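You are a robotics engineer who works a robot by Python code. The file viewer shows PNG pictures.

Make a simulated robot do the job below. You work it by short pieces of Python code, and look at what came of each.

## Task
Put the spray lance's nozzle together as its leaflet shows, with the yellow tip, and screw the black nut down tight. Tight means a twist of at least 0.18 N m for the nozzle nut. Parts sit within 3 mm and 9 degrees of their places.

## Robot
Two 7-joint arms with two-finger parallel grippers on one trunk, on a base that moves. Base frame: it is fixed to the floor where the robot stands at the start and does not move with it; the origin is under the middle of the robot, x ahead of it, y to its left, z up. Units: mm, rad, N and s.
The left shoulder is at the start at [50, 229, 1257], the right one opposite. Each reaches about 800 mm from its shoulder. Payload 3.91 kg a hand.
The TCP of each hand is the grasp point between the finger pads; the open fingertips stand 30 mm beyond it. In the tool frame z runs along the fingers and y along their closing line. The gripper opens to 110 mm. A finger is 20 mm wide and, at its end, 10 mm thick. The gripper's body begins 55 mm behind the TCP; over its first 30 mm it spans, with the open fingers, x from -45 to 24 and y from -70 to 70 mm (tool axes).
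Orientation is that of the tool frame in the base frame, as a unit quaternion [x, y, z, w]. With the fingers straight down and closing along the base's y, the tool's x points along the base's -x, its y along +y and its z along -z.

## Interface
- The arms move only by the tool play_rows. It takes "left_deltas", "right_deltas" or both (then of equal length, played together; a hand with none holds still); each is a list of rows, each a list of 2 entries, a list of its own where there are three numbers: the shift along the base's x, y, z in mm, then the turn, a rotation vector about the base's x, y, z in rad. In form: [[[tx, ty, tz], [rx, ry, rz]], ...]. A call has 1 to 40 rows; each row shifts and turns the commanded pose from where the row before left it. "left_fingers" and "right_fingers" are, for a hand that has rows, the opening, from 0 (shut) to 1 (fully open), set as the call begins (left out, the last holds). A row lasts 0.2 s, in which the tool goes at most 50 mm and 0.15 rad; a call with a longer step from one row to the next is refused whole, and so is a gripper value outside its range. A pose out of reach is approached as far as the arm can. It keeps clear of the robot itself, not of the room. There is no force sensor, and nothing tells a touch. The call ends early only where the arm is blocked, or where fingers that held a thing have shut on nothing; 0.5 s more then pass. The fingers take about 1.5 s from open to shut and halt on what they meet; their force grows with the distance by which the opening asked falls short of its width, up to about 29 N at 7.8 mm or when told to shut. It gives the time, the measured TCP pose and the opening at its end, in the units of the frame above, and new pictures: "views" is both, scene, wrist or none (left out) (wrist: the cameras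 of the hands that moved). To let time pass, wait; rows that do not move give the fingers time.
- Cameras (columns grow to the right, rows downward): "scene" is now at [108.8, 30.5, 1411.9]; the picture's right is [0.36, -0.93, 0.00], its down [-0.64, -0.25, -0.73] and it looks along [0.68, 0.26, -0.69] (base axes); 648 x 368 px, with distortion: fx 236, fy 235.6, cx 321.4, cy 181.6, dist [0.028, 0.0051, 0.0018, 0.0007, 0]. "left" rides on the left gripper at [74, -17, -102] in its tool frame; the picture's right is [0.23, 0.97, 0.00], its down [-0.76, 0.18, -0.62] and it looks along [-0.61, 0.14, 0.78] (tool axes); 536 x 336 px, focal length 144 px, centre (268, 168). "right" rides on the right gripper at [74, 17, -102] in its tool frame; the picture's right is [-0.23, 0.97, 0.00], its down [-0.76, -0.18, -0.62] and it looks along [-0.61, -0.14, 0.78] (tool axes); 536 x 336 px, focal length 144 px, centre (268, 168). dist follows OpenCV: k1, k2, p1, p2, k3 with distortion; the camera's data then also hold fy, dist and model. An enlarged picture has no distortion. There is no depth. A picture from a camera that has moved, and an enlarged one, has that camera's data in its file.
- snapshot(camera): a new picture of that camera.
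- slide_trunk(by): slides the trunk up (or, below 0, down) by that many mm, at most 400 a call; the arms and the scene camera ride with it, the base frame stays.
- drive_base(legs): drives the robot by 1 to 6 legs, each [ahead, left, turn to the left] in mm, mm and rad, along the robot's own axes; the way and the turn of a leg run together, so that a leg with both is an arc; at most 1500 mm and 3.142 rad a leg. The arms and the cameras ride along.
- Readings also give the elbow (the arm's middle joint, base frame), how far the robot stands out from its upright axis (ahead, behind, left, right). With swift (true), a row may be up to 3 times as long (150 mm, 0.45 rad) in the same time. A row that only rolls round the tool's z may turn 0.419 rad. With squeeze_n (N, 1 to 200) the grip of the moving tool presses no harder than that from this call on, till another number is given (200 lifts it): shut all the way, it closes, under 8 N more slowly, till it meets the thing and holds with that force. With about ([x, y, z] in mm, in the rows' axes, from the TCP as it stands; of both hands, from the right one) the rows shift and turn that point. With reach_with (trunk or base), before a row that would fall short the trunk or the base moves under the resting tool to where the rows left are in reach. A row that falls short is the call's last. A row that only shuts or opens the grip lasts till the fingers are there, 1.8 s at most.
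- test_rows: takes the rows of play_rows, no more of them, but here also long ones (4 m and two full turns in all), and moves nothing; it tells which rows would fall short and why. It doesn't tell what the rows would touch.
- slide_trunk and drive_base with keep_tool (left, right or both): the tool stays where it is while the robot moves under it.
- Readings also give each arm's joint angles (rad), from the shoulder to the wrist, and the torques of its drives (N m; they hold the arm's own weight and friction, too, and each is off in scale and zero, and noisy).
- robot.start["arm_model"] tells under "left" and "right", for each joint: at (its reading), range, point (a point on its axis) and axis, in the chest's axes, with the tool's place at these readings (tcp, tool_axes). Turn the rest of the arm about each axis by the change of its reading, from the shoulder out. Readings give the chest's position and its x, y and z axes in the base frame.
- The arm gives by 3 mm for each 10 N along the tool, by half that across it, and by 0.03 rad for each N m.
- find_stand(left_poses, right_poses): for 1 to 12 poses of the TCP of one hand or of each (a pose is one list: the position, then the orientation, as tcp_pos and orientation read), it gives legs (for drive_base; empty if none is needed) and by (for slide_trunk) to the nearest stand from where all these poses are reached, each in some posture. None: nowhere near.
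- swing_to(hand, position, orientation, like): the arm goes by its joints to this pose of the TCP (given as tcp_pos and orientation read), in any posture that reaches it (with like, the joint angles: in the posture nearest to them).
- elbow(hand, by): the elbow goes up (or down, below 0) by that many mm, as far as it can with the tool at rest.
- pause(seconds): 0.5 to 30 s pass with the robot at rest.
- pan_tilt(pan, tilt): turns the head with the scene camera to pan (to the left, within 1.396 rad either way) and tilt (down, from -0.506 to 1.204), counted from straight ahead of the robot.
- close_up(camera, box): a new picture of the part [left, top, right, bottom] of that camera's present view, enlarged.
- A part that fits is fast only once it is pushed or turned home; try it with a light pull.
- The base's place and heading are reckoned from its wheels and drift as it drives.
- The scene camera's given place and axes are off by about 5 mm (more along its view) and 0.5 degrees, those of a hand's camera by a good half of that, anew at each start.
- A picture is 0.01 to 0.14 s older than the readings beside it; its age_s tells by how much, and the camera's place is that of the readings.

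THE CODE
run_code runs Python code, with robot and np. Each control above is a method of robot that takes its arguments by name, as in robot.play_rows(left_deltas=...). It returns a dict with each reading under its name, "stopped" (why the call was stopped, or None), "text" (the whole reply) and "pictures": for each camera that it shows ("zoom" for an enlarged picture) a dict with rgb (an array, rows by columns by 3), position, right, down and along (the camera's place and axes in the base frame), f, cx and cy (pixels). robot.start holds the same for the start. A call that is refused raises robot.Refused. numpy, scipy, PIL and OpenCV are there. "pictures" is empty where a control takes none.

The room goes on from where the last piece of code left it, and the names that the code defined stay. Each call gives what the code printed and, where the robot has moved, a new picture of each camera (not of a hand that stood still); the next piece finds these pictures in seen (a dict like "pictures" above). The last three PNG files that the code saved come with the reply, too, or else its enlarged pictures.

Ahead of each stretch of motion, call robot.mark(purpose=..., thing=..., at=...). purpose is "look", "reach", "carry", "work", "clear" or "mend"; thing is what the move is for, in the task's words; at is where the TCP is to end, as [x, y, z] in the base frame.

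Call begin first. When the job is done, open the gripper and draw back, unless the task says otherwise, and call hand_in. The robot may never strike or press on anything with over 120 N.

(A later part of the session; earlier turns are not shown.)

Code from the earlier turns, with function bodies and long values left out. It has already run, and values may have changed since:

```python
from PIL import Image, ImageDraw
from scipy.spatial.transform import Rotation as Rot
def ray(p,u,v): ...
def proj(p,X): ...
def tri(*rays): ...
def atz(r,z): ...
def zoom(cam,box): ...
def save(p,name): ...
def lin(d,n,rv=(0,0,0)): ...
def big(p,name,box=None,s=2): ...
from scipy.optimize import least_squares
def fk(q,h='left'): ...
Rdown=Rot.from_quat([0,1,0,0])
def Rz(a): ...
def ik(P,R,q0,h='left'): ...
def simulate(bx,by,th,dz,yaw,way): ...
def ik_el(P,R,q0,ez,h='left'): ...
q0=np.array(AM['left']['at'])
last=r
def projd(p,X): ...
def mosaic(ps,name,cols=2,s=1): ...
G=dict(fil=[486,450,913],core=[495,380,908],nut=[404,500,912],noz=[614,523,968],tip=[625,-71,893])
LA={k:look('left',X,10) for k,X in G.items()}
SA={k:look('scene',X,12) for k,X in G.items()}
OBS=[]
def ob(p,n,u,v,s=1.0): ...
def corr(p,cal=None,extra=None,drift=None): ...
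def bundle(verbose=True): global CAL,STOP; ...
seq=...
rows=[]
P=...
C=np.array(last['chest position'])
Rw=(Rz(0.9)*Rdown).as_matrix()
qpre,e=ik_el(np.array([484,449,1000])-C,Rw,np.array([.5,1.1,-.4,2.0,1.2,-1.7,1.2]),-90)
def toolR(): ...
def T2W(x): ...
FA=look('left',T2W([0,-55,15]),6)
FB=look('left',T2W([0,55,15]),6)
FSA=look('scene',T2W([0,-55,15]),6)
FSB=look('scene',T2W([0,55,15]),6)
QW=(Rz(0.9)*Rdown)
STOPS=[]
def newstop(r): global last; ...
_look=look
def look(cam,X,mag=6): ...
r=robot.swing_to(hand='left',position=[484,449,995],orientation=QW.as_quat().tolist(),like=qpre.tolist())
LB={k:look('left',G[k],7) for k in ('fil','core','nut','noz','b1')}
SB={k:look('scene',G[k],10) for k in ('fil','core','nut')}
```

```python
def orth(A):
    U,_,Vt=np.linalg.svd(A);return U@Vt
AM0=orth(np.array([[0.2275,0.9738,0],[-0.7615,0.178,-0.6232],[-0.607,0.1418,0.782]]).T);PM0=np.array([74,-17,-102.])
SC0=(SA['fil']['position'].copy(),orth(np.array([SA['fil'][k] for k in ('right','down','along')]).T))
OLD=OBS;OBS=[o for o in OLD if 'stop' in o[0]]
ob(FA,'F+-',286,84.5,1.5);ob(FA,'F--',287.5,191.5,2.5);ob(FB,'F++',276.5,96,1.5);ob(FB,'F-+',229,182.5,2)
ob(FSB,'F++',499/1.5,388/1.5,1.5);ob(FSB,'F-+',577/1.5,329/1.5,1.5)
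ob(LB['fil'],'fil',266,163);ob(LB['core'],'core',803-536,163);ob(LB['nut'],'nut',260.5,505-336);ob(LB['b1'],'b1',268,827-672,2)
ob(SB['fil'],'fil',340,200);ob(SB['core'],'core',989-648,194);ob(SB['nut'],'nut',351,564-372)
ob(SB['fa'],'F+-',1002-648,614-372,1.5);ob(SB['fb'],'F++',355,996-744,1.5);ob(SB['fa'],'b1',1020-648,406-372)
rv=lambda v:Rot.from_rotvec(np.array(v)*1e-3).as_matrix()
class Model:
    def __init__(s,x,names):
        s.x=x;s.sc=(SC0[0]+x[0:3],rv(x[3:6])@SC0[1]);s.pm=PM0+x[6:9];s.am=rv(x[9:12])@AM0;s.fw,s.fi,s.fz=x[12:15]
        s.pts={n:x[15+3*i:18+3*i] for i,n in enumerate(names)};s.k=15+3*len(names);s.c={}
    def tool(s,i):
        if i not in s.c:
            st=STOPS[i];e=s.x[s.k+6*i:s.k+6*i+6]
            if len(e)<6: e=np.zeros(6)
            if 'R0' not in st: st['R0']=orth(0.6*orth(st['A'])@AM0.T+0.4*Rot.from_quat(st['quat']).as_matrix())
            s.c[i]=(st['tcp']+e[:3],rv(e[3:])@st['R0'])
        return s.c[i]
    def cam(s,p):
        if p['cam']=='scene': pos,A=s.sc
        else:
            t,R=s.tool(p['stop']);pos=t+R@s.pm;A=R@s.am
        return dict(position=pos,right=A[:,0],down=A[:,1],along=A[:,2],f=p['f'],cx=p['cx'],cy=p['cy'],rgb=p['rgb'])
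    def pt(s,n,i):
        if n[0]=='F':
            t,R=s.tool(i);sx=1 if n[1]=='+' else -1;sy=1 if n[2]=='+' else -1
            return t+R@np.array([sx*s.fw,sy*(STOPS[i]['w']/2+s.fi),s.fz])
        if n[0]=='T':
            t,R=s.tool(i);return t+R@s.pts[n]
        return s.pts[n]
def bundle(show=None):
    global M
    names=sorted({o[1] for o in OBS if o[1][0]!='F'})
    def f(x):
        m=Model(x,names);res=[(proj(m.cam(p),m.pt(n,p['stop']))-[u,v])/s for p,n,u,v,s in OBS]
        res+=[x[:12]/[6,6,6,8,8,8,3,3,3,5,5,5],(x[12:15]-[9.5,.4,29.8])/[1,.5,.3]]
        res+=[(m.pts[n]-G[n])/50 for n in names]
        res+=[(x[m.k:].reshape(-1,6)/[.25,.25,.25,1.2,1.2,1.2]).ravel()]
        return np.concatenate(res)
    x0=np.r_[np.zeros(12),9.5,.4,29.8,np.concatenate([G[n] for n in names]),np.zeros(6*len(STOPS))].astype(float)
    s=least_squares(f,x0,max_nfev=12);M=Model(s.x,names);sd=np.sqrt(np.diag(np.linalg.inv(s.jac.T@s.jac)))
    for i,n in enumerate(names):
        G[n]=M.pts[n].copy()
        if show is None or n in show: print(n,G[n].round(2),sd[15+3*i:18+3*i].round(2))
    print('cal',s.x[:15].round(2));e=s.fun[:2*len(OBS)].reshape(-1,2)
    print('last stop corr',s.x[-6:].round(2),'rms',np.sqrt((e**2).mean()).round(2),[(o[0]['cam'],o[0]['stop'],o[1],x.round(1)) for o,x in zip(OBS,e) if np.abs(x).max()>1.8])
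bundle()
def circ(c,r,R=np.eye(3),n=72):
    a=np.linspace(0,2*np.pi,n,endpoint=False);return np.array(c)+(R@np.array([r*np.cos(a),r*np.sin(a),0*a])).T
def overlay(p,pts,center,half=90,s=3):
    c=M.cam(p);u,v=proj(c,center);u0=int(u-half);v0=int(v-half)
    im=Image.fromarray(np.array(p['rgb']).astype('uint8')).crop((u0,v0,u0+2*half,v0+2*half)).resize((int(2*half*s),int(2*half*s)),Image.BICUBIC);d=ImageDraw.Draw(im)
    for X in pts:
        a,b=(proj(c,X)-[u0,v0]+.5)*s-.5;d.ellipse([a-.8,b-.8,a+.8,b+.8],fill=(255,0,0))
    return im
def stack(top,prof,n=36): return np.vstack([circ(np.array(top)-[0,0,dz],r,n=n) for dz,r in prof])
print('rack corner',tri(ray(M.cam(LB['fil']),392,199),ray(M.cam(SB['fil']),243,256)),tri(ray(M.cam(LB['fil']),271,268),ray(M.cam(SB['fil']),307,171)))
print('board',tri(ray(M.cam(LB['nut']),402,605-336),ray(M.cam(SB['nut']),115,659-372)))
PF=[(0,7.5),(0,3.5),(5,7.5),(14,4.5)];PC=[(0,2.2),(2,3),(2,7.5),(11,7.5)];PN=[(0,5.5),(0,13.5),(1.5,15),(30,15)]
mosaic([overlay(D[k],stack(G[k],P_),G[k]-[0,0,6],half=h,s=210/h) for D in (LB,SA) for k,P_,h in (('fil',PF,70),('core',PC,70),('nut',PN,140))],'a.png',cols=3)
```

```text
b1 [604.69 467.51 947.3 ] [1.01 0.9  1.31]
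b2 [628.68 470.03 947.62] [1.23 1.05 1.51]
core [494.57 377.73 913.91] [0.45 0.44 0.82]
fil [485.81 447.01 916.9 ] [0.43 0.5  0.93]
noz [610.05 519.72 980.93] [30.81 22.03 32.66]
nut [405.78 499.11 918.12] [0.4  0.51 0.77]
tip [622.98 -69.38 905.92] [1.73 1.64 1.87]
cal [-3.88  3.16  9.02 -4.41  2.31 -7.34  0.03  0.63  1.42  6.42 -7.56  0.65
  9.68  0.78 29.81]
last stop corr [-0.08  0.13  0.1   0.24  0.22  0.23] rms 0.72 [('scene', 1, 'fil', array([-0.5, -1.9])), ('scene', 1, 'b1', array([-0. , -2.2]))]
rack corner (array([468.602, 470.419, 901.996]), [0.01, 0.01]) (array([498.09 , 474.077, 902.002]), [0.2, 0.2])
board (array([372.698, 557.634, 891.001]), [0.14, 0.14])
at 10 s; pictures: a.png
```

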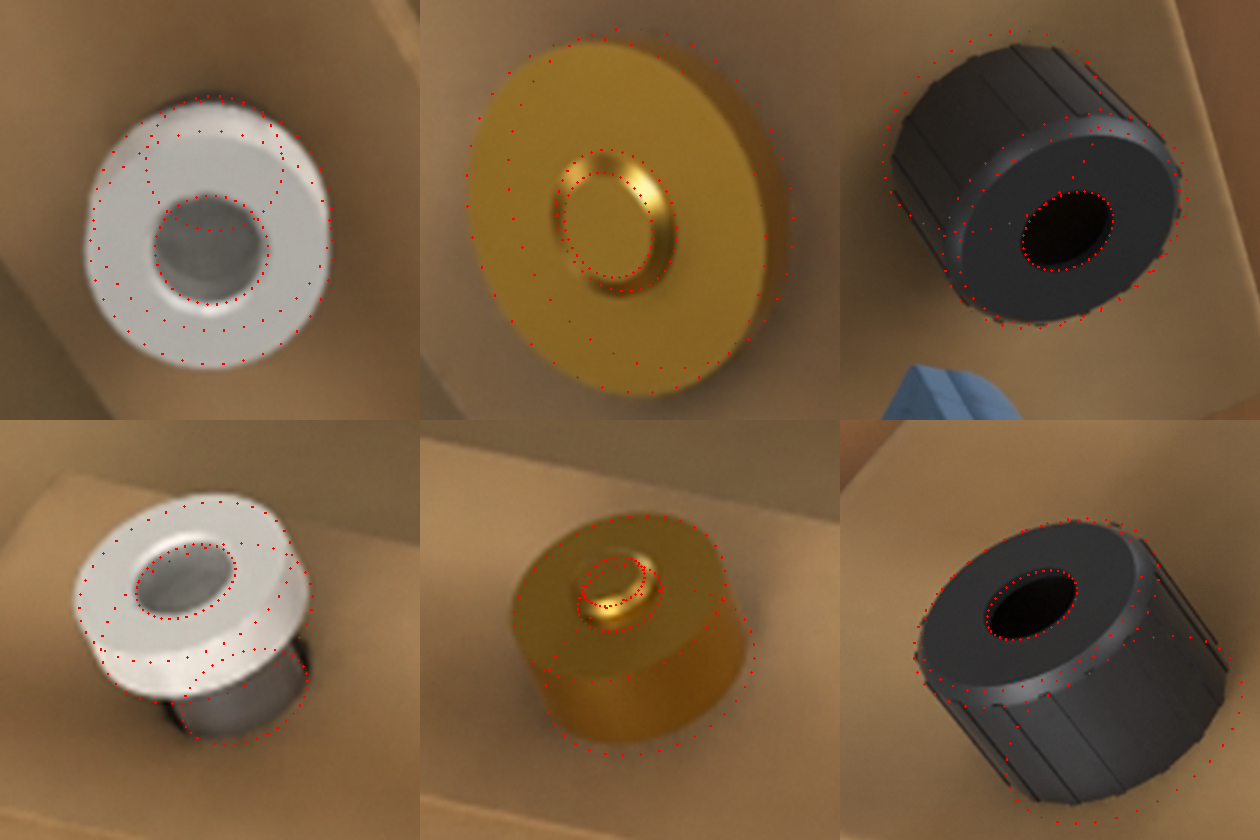

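```python
CMD=np.array([484,449,995.]);YAW=0.9
def ease(n):
    t=np.linspace(0,1,n+1);s=0.5*t+0.5*(3*t**2-2*t**3);return np.diff(s)
def brief(r): print('t',r['time'],'tcp',r['left_tcp_pos'],'cmd',CMD.round(2),'q',r['left_orientation'],'w',r['left_gripper_width'],'\n  j',r['left_joint angles'],'tau',r['left_joint torques'],'trunk',r['trunk travel left (down, up)'],'stopped',r['stopped'])
def play(rows,**kw):
    global CMD,YAW
    rows=[[list(map(float,a)),list(map(float,b))] for a,b in rows]
    r=robot.play_rows(left_deltas=rows,**kw)
    CMD=CMD+np.sum([a for a,b in rows],axis=0);YAW+=sum(b[2] for a,b in rows)
    if r['stopped']: print(r['text'])
    newstop(r);brief(r);return r
def go(P,n,dyaw=0,**kw):
    d=np.array(P,float)-CMD;return play([[d*s,[0,0,dyaw*s]] for s in ease(n)],**kw)
robot.mark(purpose="reach",thing="strainer",at=[485.8,447.0,942.6])
go([485.8,447.1,942.6],7,left_fingers=0.28)
LC={k:look('left',G[k],7) for k in ('fil','core','nut')};SC=look('scene',G['fil'],14)
mosaic([LC['fil'],SC],'a.png',cols=1,s=2);mosaic([LC['core'],LC['nut']],'b.png')
```

```text
t 11.6 tcp [483.5, 446.9, 943.4] cmd [485.8 447.1 942.6] q [-0.436, 0.9, 0.003, -0.002] w 30.9 
  j [0.073, 1.196, -0.182, 1.815, 1.183, -1.573, 1.199] tau [7.65, 10.72, 5.81, 2.06, -0.06, 0.03, 0.04] trunk [-477.0, 26.0] stopped None
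at 12 s; pictures: scene, left, a.png, b.png
```

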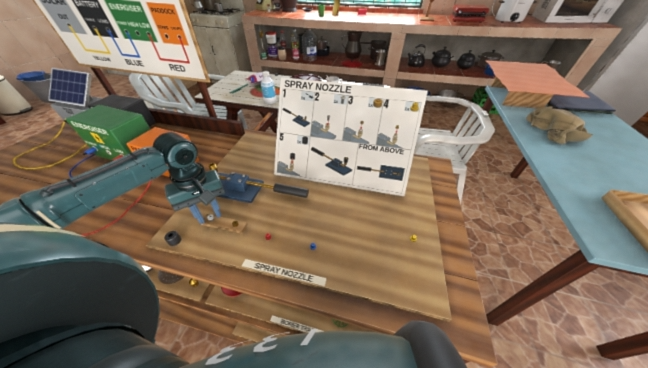

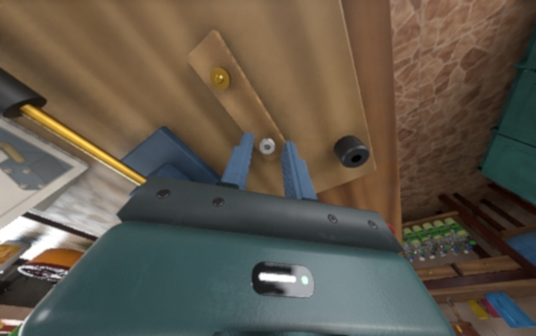

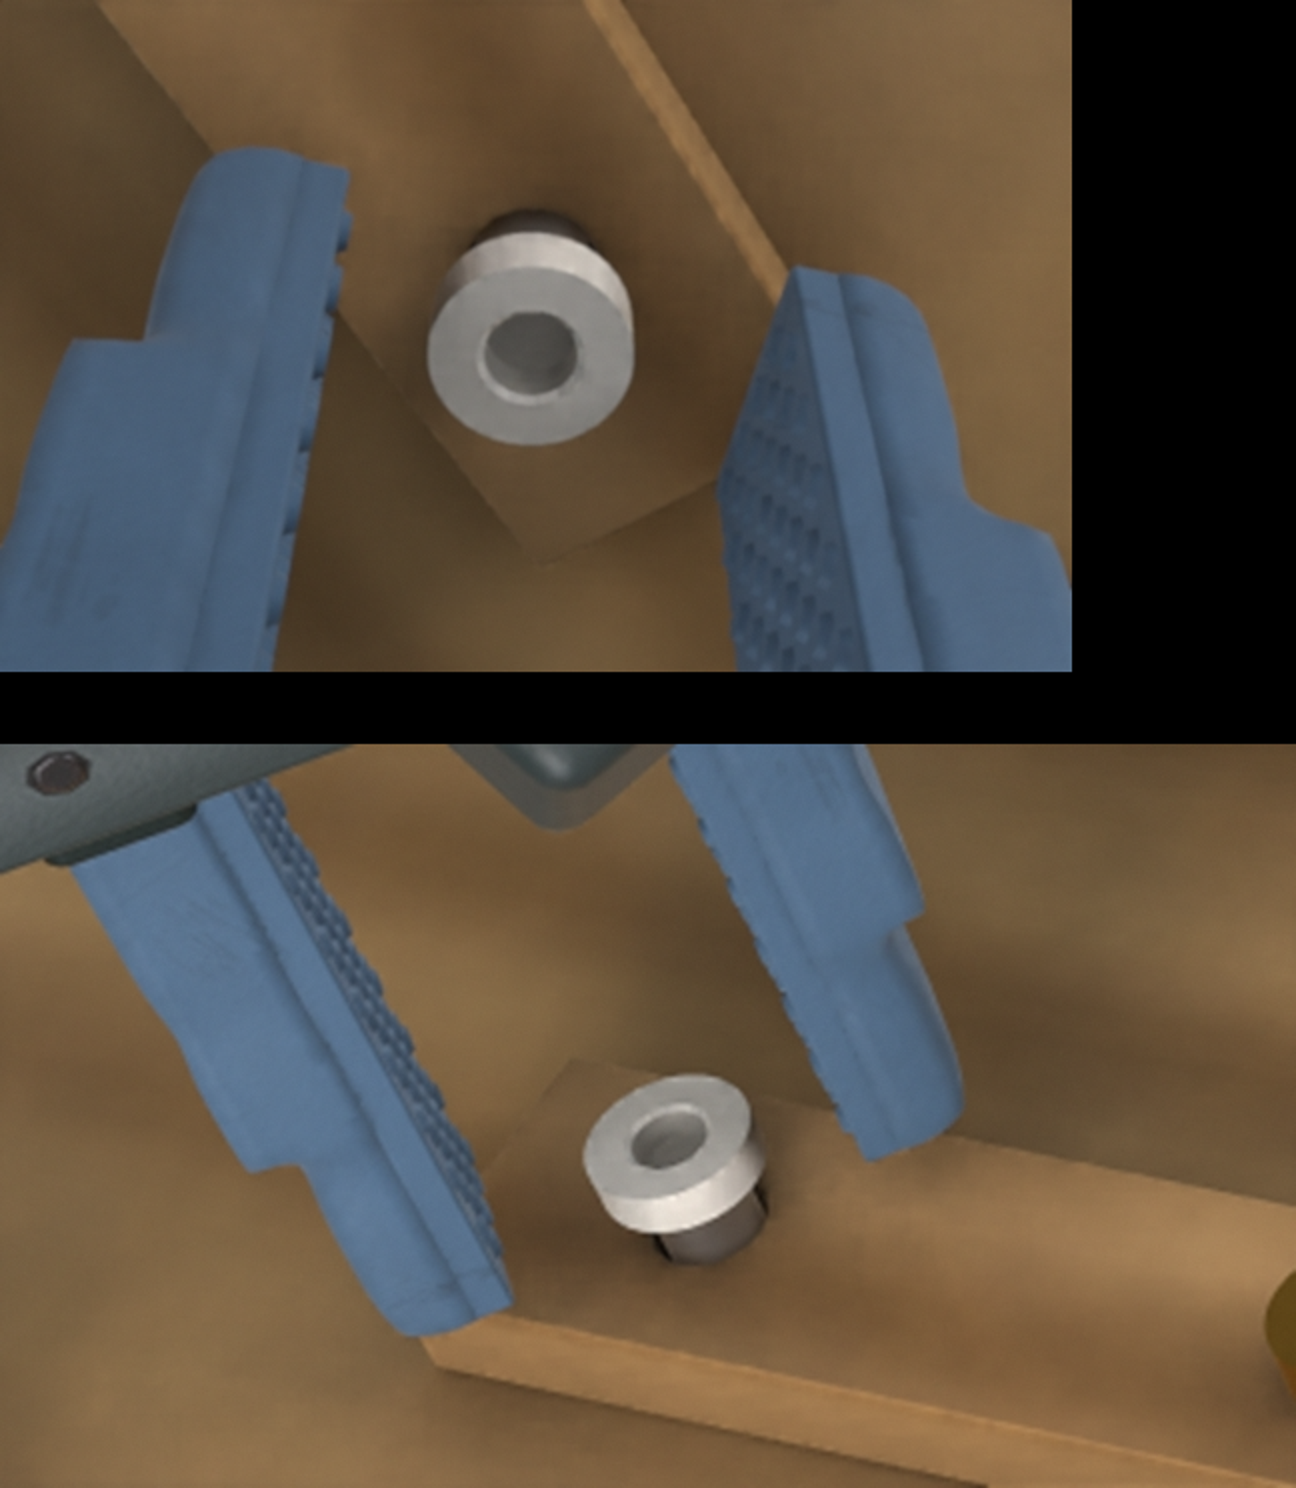

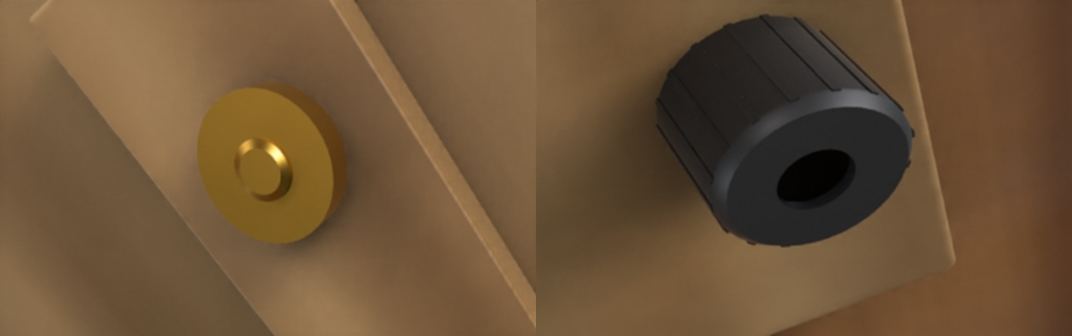

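```python
def ob2(p,n,U,V,s=1.0,k=2): ob(p,n,(U+.5)/k-.5,(V+.5)/k-.5,s)
ob2(LC['fil'],'fil',531,353);ob2(SC,'fil',669,1140-744);ob(LC['core'],'core',260,172);ob(LC['nut'],'nut',816-536,179)
ob2(LC['fil'],'F+-',349,169);ob2(LC['fil'],'F++',795,266);ob2(LC['fil'],'F-+',717,487,2);ob2(SC,'F+-',868,1161-744,1.5);ob2(SC,'F++',513,1303-744,1.5)
bundle()
def intool(X,i=-1):
    t,R=M.tool(len(STOPS)-1 if i<0 else i);return R.T@(np.array(X)-t)
print(intool(G['fil']),M.tool(2))
```

```text
b1 [603.73 467.15 946.76] [0.85 0.78 1.1 ]
b2 [627.7  469.66 946.96] [1.07 0.94 1.3 ]
core [493.55 377.4  913.68] [0.31 0.31 0.63]
fil [484.9  446.85 916.27] [0.29 0.38 0.7 ]
noz [609.35 519.48 980.11] [30.68 21.98 32.81]
nut [404.67 498.71 918.36] [0.29 0.39 0.58]
tip [621.69 -69.78 905.72] [1.43 1.24 1.5 ]
cal [-2.91  2.75 10.2  -4.62  6.36 -7.16 -0.34  0.81  0.87  6.91 -3.12  1.24
  9.77  0.89 29.82]
last stop corr [ 0.63  0.15  0.16  0.02 -0.38 -0.46] rms 0.69 [('scene', 0, 'fil', array([1.1, 2.1])), ('scene', 1, 'b1', array([-0.1, -2.2]))]
[-0.346 -0.898 27.281] (array([484.133, 447.049, 943.559]), array([[-0.621, -0.784, -0.005],
       [-0.784,  0.621,  0.003],
       [ 0.001,  0.006, -1.   ]]))
at 12 s; pictures: none, as the robot has not moved
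```

```python
go(CMD+[1.0,-0.3,-1.4],1)
play([[[0,0,0],[0,0,0]]],left_fingers=0,squeeze_n=10)
LD=look('left',G['fil'],7);SD=look('scene',G['fil'],14)
mosaic([LD,SD],'a.png',cols=1,s=2)
```

```text
t 12.1 tcp [486.4, 448.0, 941.3] cmd [486.8 446.8 941.2] q [-0.436, 0.9, 0.003, -0.002] w 30.9 
  j [0.079, 1.19, -0.187, 1.808, 1.178, -1.571, 1.194] tau [8.11, 10.64, 5.61, 2.04, -0.05, 0.01, 0.03] trunk [-477.0, 26.0] stopped None
t 13.9 tcp [486.5, 447.6, 941.3] cmd [486.8 446.8 941.2] q [-0.436, 0.9, 0.002, -0.001] w 14.6 
  j [0.077, 1.19, -0.187, 1.81, 1.178, -1.569, 1.196] tau [7.68, 11.14, 5.65, 2.16, -0.03, -0.02, 0.05] trunk [-477.0, 26.0] stopped None
at 14 s; pictures: scene, left, a.png
```

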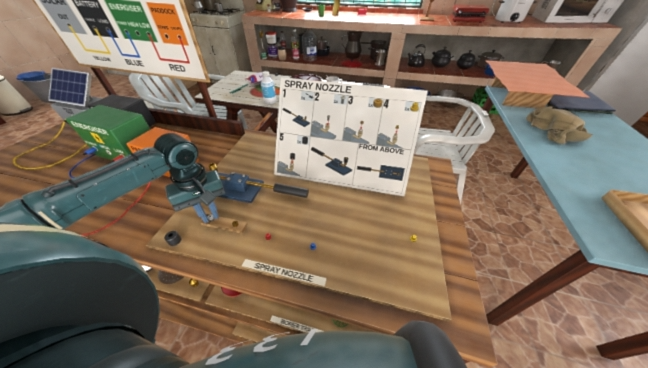

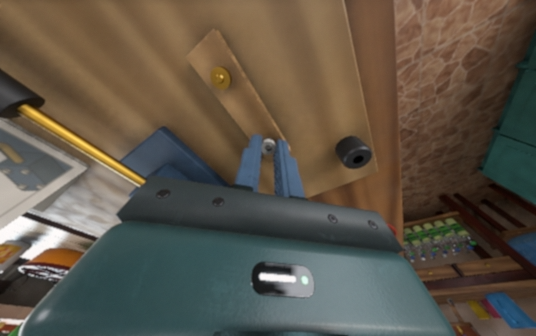

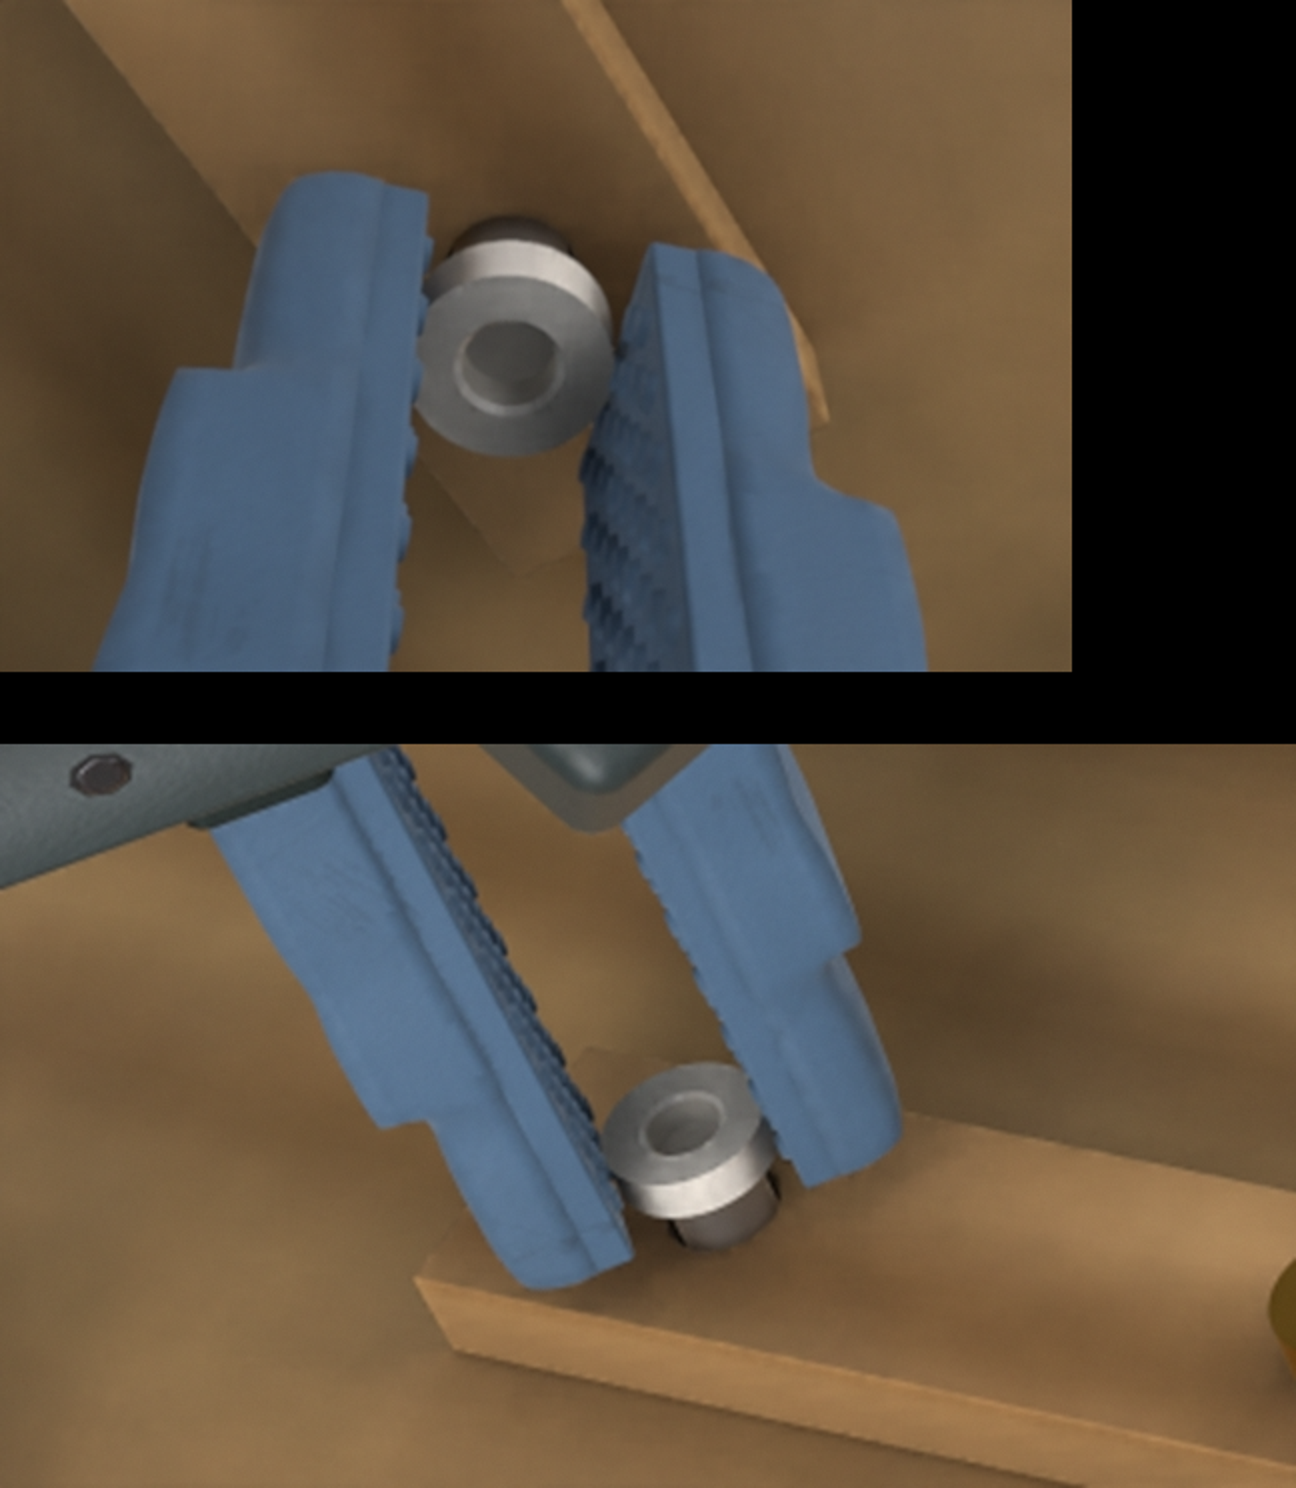

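```python
def path(P1,up,c1,c2,n,dyaw=0,settle=2):
    rows=[[np.array([0,0,u]),[0,0,0]] for u in up];P0=CMD+[0,0,sum(up)];P1=np.array(P1,float)
    t=np.linspace(0,1,400)[:,None];B=(1-t)**3*P0+3*(1-t)**2*t*(P0+c1)+3*(1-t)*t**2*(P1+c2)+t**3*P1
    L=np.r_[0,np.cumsum(np.linalg.norm(np.diff(B,axis=0),axis=1))];w=np.sin(np.linspace(.55,np.pi-.25,n));w/=w.sum()
    s=np.r_[0,np.cumsum(w)]*L[-1];Q=np.array([np.interp(s,L,B[:,i]) for i in range(3)]).T
    rows+=[[d,[0,0,dyaw*k]] for d,k in zip(np.diff(Q,axis=0),w)]
    return rows+[[np.zeros(3),[0,0,0]]]*settle
def showpath(rows): print((CMD+np.cumsum([a for a,b in rows],axis=0)).round().tolist())
def test(rows): return robot.test_rows(left_deltas=[[list(map(float,a)),list(map(float,b))] for a,b in rows])['text']
rows=path([610.5,520.5,1047],[5,12],[0,0,85],[-70,-40,20],9);showpath(rows);t_=test(rows);print(t_)
if t_.startswith('every'):
    robot.mark(purpose="carry",thing="strainer",at=[610.5,520.5,1010])
    play(rows)
    LE=look('left',G['noz']+[0,0,20],6);LE2=look('left',G['b1'],5);SE=look('scene',G['noz']+[0,0,15],12);SE2=look('scene',G['b1'],12)
    mosaic([LE,SE],'a.png',cols=1,s=2);mosaic([LE2,SE2],'b.png')
```

```text
[[487.0, 447.0, 946.0], [487.0, 447.0, 958.0], [488.0, 447.0, 974.0], [491.0, 450.0, 997.0], [502.0, 456.0, 1022.0], [522.0, 468.0, 1042.0], [547.0, 483.0, 1052.0], [571.0, 497.0, 1054.0], [590.0, 509.0, 1052.0], [604.0, 517.0, 1049.0], [610.0, 520.0, 1047.0], [610.0, 520.0, 1047.0], [610.0, 520.0, 1047.0]]
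every row is in reach
t 16.6 tcp [610.6, 520.8, 1048.3] cmd [ 610.5  520.5 1047. ] q [-0.435, 0.901, 0.0, -0.001] w 14.6 
  j [0.944, 0.986, -0.541, 1.157, 1.056, -1.852, 0.826] tau [12.52, 7.53, 4.88, 2.85, -0.02, 0.06, 0.08] trunk [-477.0, 26.0] stopped None
at 17 s; pictures: scene, left, a.png, b.png
```

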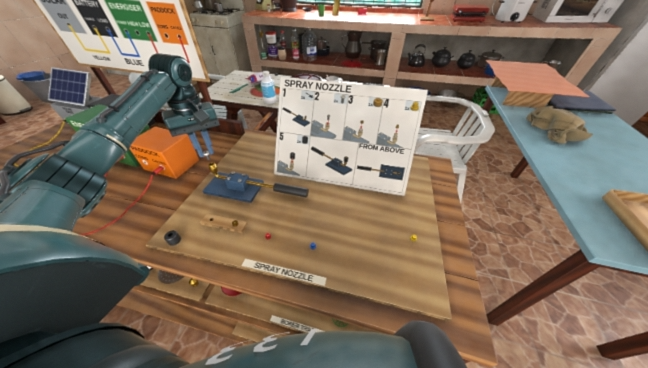

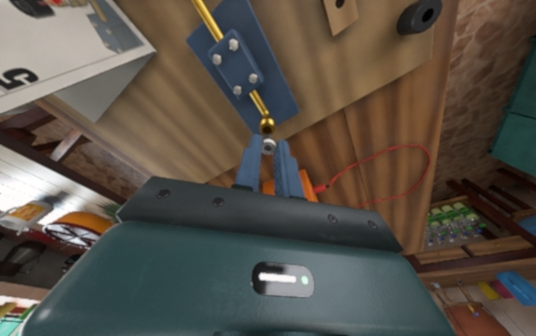

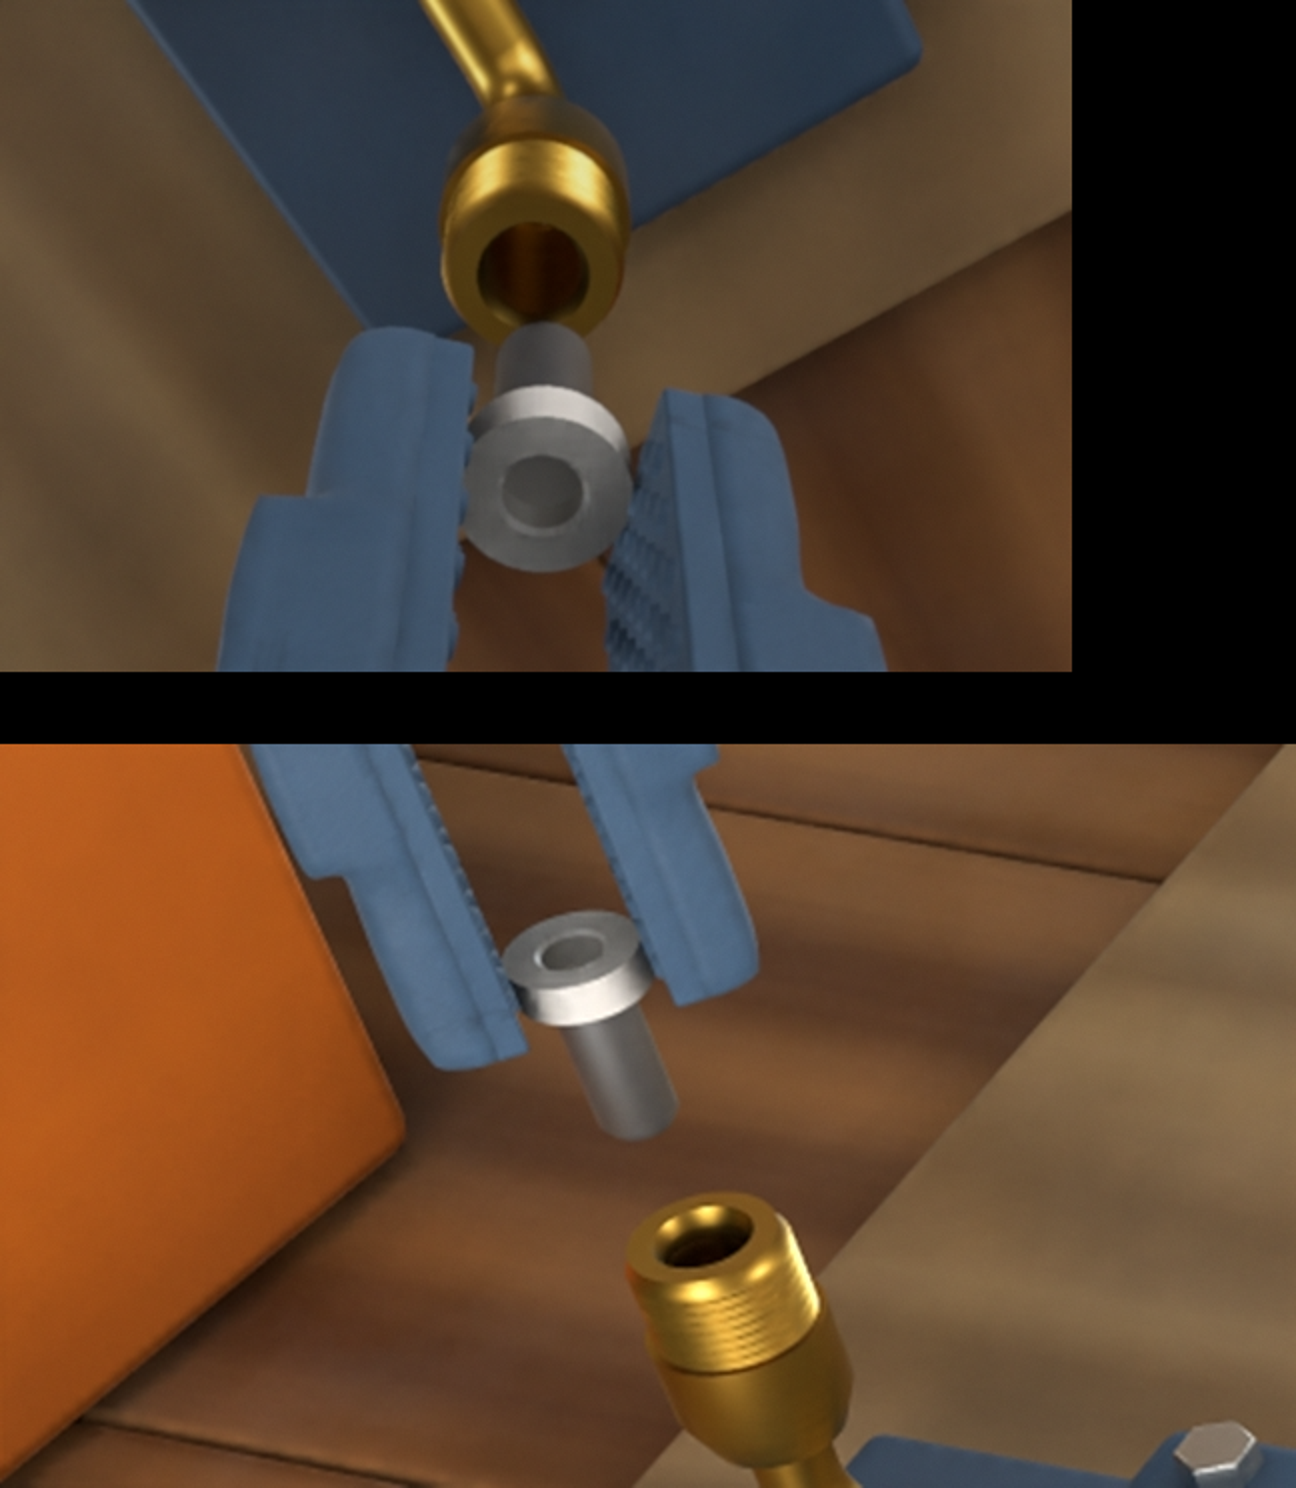

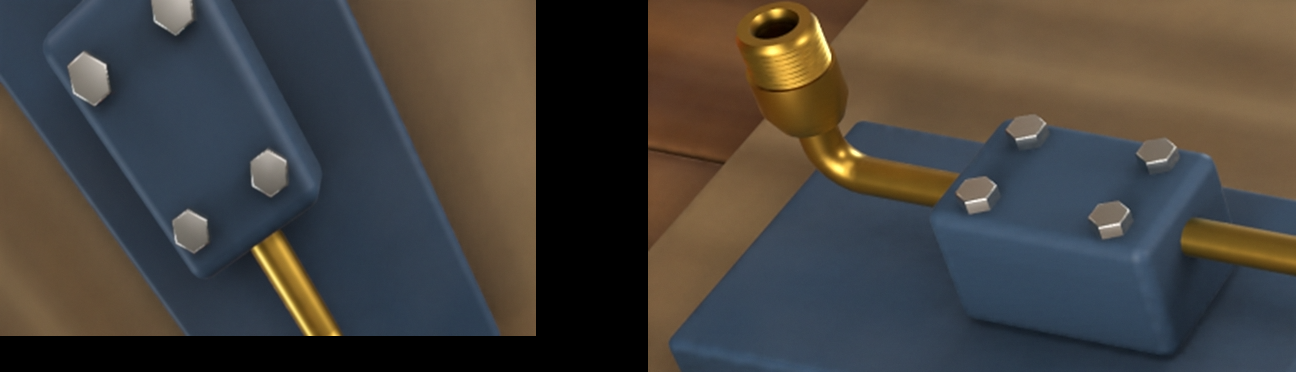

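```python
ob2(LE,'noz',533.5,275);ob2(SE,'noz',704.5,1235.5-744)
G['Tfil']=np.array([1,0,25.]);ob2(LE,'Tfil',542,491);ob2(SE,'Tfil',571.5,951-744);ob2(LD,'Tfil',511,363);ob2(SD,'Tfil',684,1126-744,1.5)
ob2(LE,'F+-',474,346);ob2(LE,'F++',665,389);ob2(SE,'F+-',679,1006-744,1.5);ob2(SE,'F++',528,1050-744,1.5)
ob2(SD,'F+-',808,1187-744,1.5);ob2(SD,'F++',634,1258-744,1.5)
G['b4']=G['b2']+[4,-36,0];ob(LE2,'b1',269,173);ob(LE2,'b2',189.5,232);ob(LE2,'b4',89,79);ob(SE2,'b1',976-648,189);ob(SE2,'b2',1026-648,126);ob(SE2,'b4',1156-648,150)
bundle()
print('noz in tool',intool(G['noz']))
t,R=M.tool(len(STOPS)-1);top=t+R@G['Tfil']+[0,0,.6];print('held top',top,R[:,2])
PF=[(0,7.5),(.6,3.5),(5,7.5),(24,4.5)];PB=[(0,6),(0,8.5),(1.5,10),(15,10.5)]
pts=np.vstack([stack(top,PF),stack(G['noz'],PB)])
mosaic([overlay(LE,pts,G['noz']+[0,0,20],110,3),overlay(SE,pts,G['noz']+[0,0,18],132,2.5)],'a.png')
```

```text
Tfil [ 0.5  -0.05 25.06] [0.39 0.12 0.62]
b1 [604.65 467.12 946.76] [0.34 0.35 0.54]
b2 [628.92 469.71 946.83] [0.39 0.39 0.59]
b4 [632.32 433.73 947.81] [0.4  0.38 0.62]
core [493.72 377.36 913.92] [0.27 0.26 0.56]
fil [485.32 446.8  916.44] [0.26 0.35 0.63]
noz [611.07 519.82 980.31] [0.36 0.44 0.65]
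nut [405.25 498.69 918.76] [0.23 0.36 0.53]
tip [620.76 -70.15 905.57] [1.07 0.88 1.17]
cal [ -3.75   4.64  10.45  -5.74   6.57 -11.08  -0.1    0.85   0.94   6.26
  -4.3    3.37   9.8    0.89  29.82]
last stop corr [-0.33  0.17 -0.03  0.28  0.58 -0.29] rms 0.8 [('scene', 0, 'fil', array([0.9, 2.2])), ('scene', 0, 'b2', array([-0.1, -2.1])), ('scene', 1, 'b1', array([-0.4, -3.5])), ('scene', 5, 'b1', array([0.8, 3. ])), ('scene', 5, 'b2', array([1. , 1.9]))]
noz in tool [ 0.372 -1.494 67.958]
held top [ 609.944  520.578 1023.806] [-0.002  0.001 -1.   ]
at 17 s; pictures: a.png
```

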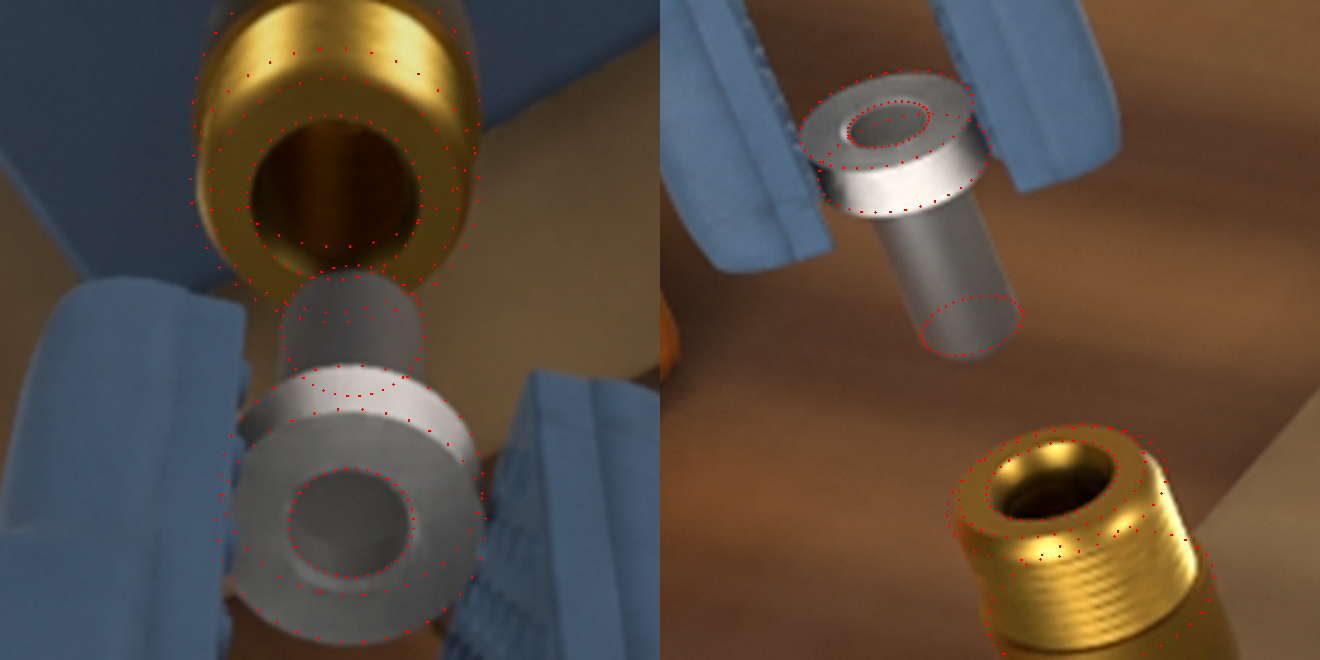

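```python
Z0=[[np.zeros(3),[0,0,0]]]
def go(P,n,dyaw=0,settle=1,**kw):
    d=np.array(P,float)-CMD;return play([[d*s,[0,0,dyaw*s]] for s in ease(n)]+Z0*settle,**kw)
go([611.4,520.2,1031.5],3,settle=2)
LF=look('left',G['noz']+[0,0,10],6);SF=look('scene',G['noz']+[0,0,10],14)
mosaic([LF,SF],'a.png',cols=1,s=2)
```

```text
t 17.7 tcp [610.9, 519.5, 1032.1] cmd [ 611.4  520.2 1031.5] q [-0.436, 0.9, 0.0, 0.0] w 14.6 
  j [0.913, 0.983, -0.539, 1.155, 1.054, -1.817, 0.827] tau [12.53, 7.09, 4.58, 2.67, -0.01, 0.0, 0.03] trunk [-477.0, 26.0] stopped None
at 18 s; pictures: scene, left, a.png
```

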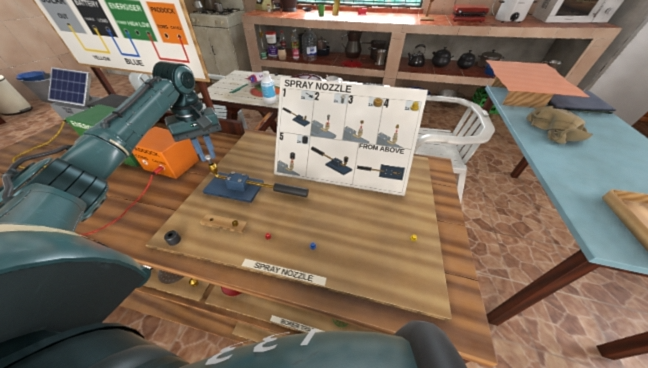

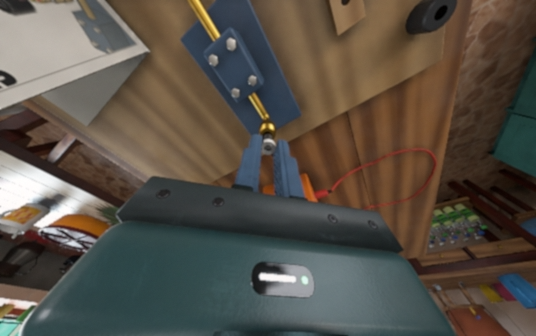

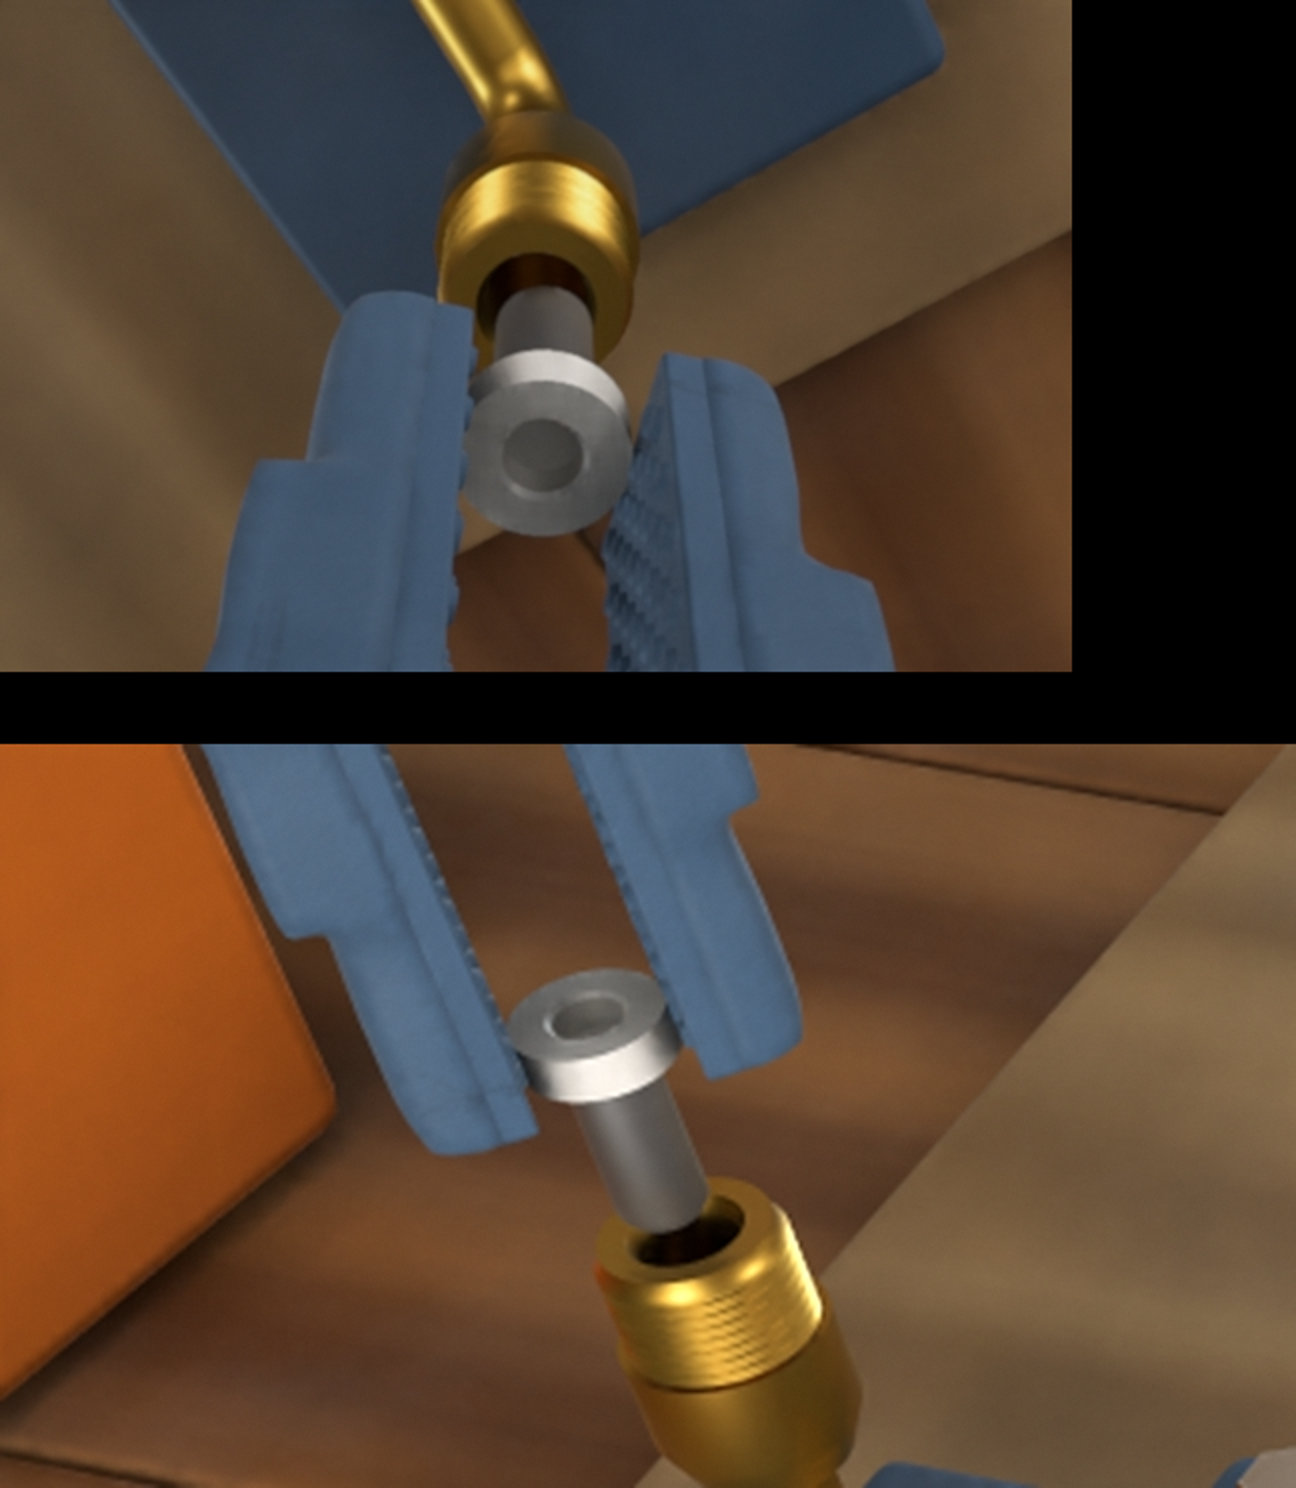

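```python
class Model(Model):
    def cam(s,p):
        if p['cam']=='scene':
            k=s.k+6*s.ns+3*p['stop'];e=s.x[k:k+3] if p['stop']<s.ns else s.x[-3:]
            pos,A=s.sc[0],rv(e)@s.sc[1]
        else:
            t,R=s.tool(p['stop']);pos=t+R@s.pm;A=R@s.am
        return dict(position=pos,right=A[:,0],down=A[:,1],along=A[:,2],f=p['f'],cx=p['cx'],cy=p['cy'],rgb=p['rgb'])
    def tool(s,i):
        if i not in s.c:
            st=STOPS[i];e=s.x[s.k+6*i:s.k+6*i+6] if i<s.ns else np.zeros(6)
            if 'R0' not in st: st['R0']=orth(0.6*orth(st['A'])@AM0.T+0.4*Rot.from_quat(st['quat']).as_matrix())
            s.c[i]=(st['tcp']+e[:3],rv(e[3:])@st['R0'])
        return s.c[i]
def mk(x,names):
    m=Model(x,names);m.ns=(len(x)-m.k)//9;return m
def bundle(show=None):
    global M
    names=sorted({o[1] for o in OBS if o[1][0]!='F'});ns=len(STOPS)
    x0=np.r_[M.x[:15],np.concatenate([G[n] for n in names]),np.zeros(9*ns)].astype(float);k=15+3*len(names)
    used=sorted({o[0]['stop'] for o in OBS})
    idx=np.array(list(range(k))+[k+6*i+j for i in used for j in range(6)]+[k+6*ns+3*i+j for i in used for j in range(3)])
    sig=np.r_[[6,6,6,8,8,8,3,3,3,5,5,5,1,.5,.3],np.full(3*len(names),50),np.tile([.35,.35,.35,1.2,1.2,1.2],ns),np.full(3*ns,1.0)]
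    mu=x0.copy();mu[:15]=np.r_[np.zeros(12),9.5,.4,29.8]
    def full(y):
        x=x0.copy();x[idx]=y;return x
    def f(y):
        x=full(y);m=mk(x,names);cc={}
        res=[]
        for p,n,u,v,s in OBS:
            if id(p) not in cc: cc[id(p)]=m.cam(p)
            res.append((proj(cc[id(p)],m.pt(n,p['stop']))-[u,v])/s)
        return np.concatenate(res+[((x-mu)/sig)[idx]])
    s=least_squares(f,x0[idx],max_nfev=4);M=mk(full(s.x),names);sd=np.sqrt(np.diag(np.linalg.inv(s.jac.T@s.jac)))
    for i,n in enumerate(names):
        G[n]=M.pts[n].copy()
        if show is None or n in show: print(n,G[n].round(2),sd[15+3*i:18+3*i].round(2))
    print('cal',s.x[:15].round(2));e=s.fun[:2*len(OBS)].reshape(-1,2)
    print('tool',M.tool(ns-1)[0].round(2),M.tool(ns-1)[1][:,2],'rms',np.sqrt((e**2).mean()).round(2),[(o[0]['cam'],o[0]['stop'],o[1],x.round(1)) for o,x in zip(OBS,e) if np.abs(x).max()>1.8])
ob2(LF,'noz',536,307);ob2(SF,'noz',688,1233-744);ob2(LF,'Tfil',542,455);ob2(SF,'Tfil',588,1017-744);ob2(SF,'F+-',712,1080-744,1.5);ob2(SF,'F++',538,1132-744,1.5)
ob(SE2,'noz',772-648,24,1.5)
bundle();print(intool(G['noz'])-G['Tfil'])
```

```text
Tfil [ 0.57 -0.1  24.92] [0.31 0.1  0.5 ]
b1 [604.71 466.72 946.58] [0.37 0.37 0.57]
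b2 [629.08 469.33 946.3 ] [0.42 0.4  0.62]
b4 [632.59 433.25 946.65] [0.43 0.4  0.65]
core [493.89 377.18 913.33] [0.32 0.3  0.63]
fil [485.32 446.7  916.31] [0.3  0.38 0.67]
noz [611.26 519.62 979.28] [0.32 0.36 0.54]
nut [405.13 498.78 918.44] [0.28 0.42 0.6 ]
tip [621.47 -72.04 904.25] [1.15 1.1  1.33]
cal [ -4.82   2.52  10.94  -4.32   6.1  -11.1   -0.08   0.93   0.83   6.73
  -4.     3.69   9.79   0.92  29.82]
tool [ 610.61  520.14 1032.56] [-0.  0. -1.] rms 0.47 []
[-0.56  -0.764 28.361]
at 18 s; pictures: none, as the robot has not moved
```

```python
play([[[0.5,-0.1,-1.5],[0,0,0]],[[0,0,-1.8],[0,0,0]],[[0,0,-2],[0,0,0]],[[-.2,0,-3],[0,0,0]],[[-.1,0,-5],[0,0,0]],[[0,0,-5],[0,0,0]],[[0,0,-2.5],[0,0,0]],[[0,0,-1.3],[0,0,0]]]+Z0)
LG=look('left',G['noz']+[0,0,5],6);SG=look('scene',G['noz']+[0,0,5],14)
mosaic([LG,SG],'a.png',cols=1,s=2)
```

```text
t 19.6 tcp [612.8, 519.6, 1011.7] cmd [ 611.6  520.1 1009.4] q [-0.435, 0.9, 0.001, -0.002] w 14.6 
  j [0.883, 0.965, -0.546, 1.127, 1.044, -1.773, 0.815] tau [13.03, 6.34, 4.68, 2.78, -0.1, 0.76, 0.02] trunk [-477.0, 26.0] stopped None
at 20 s; pictures: scene, left, a.png
```

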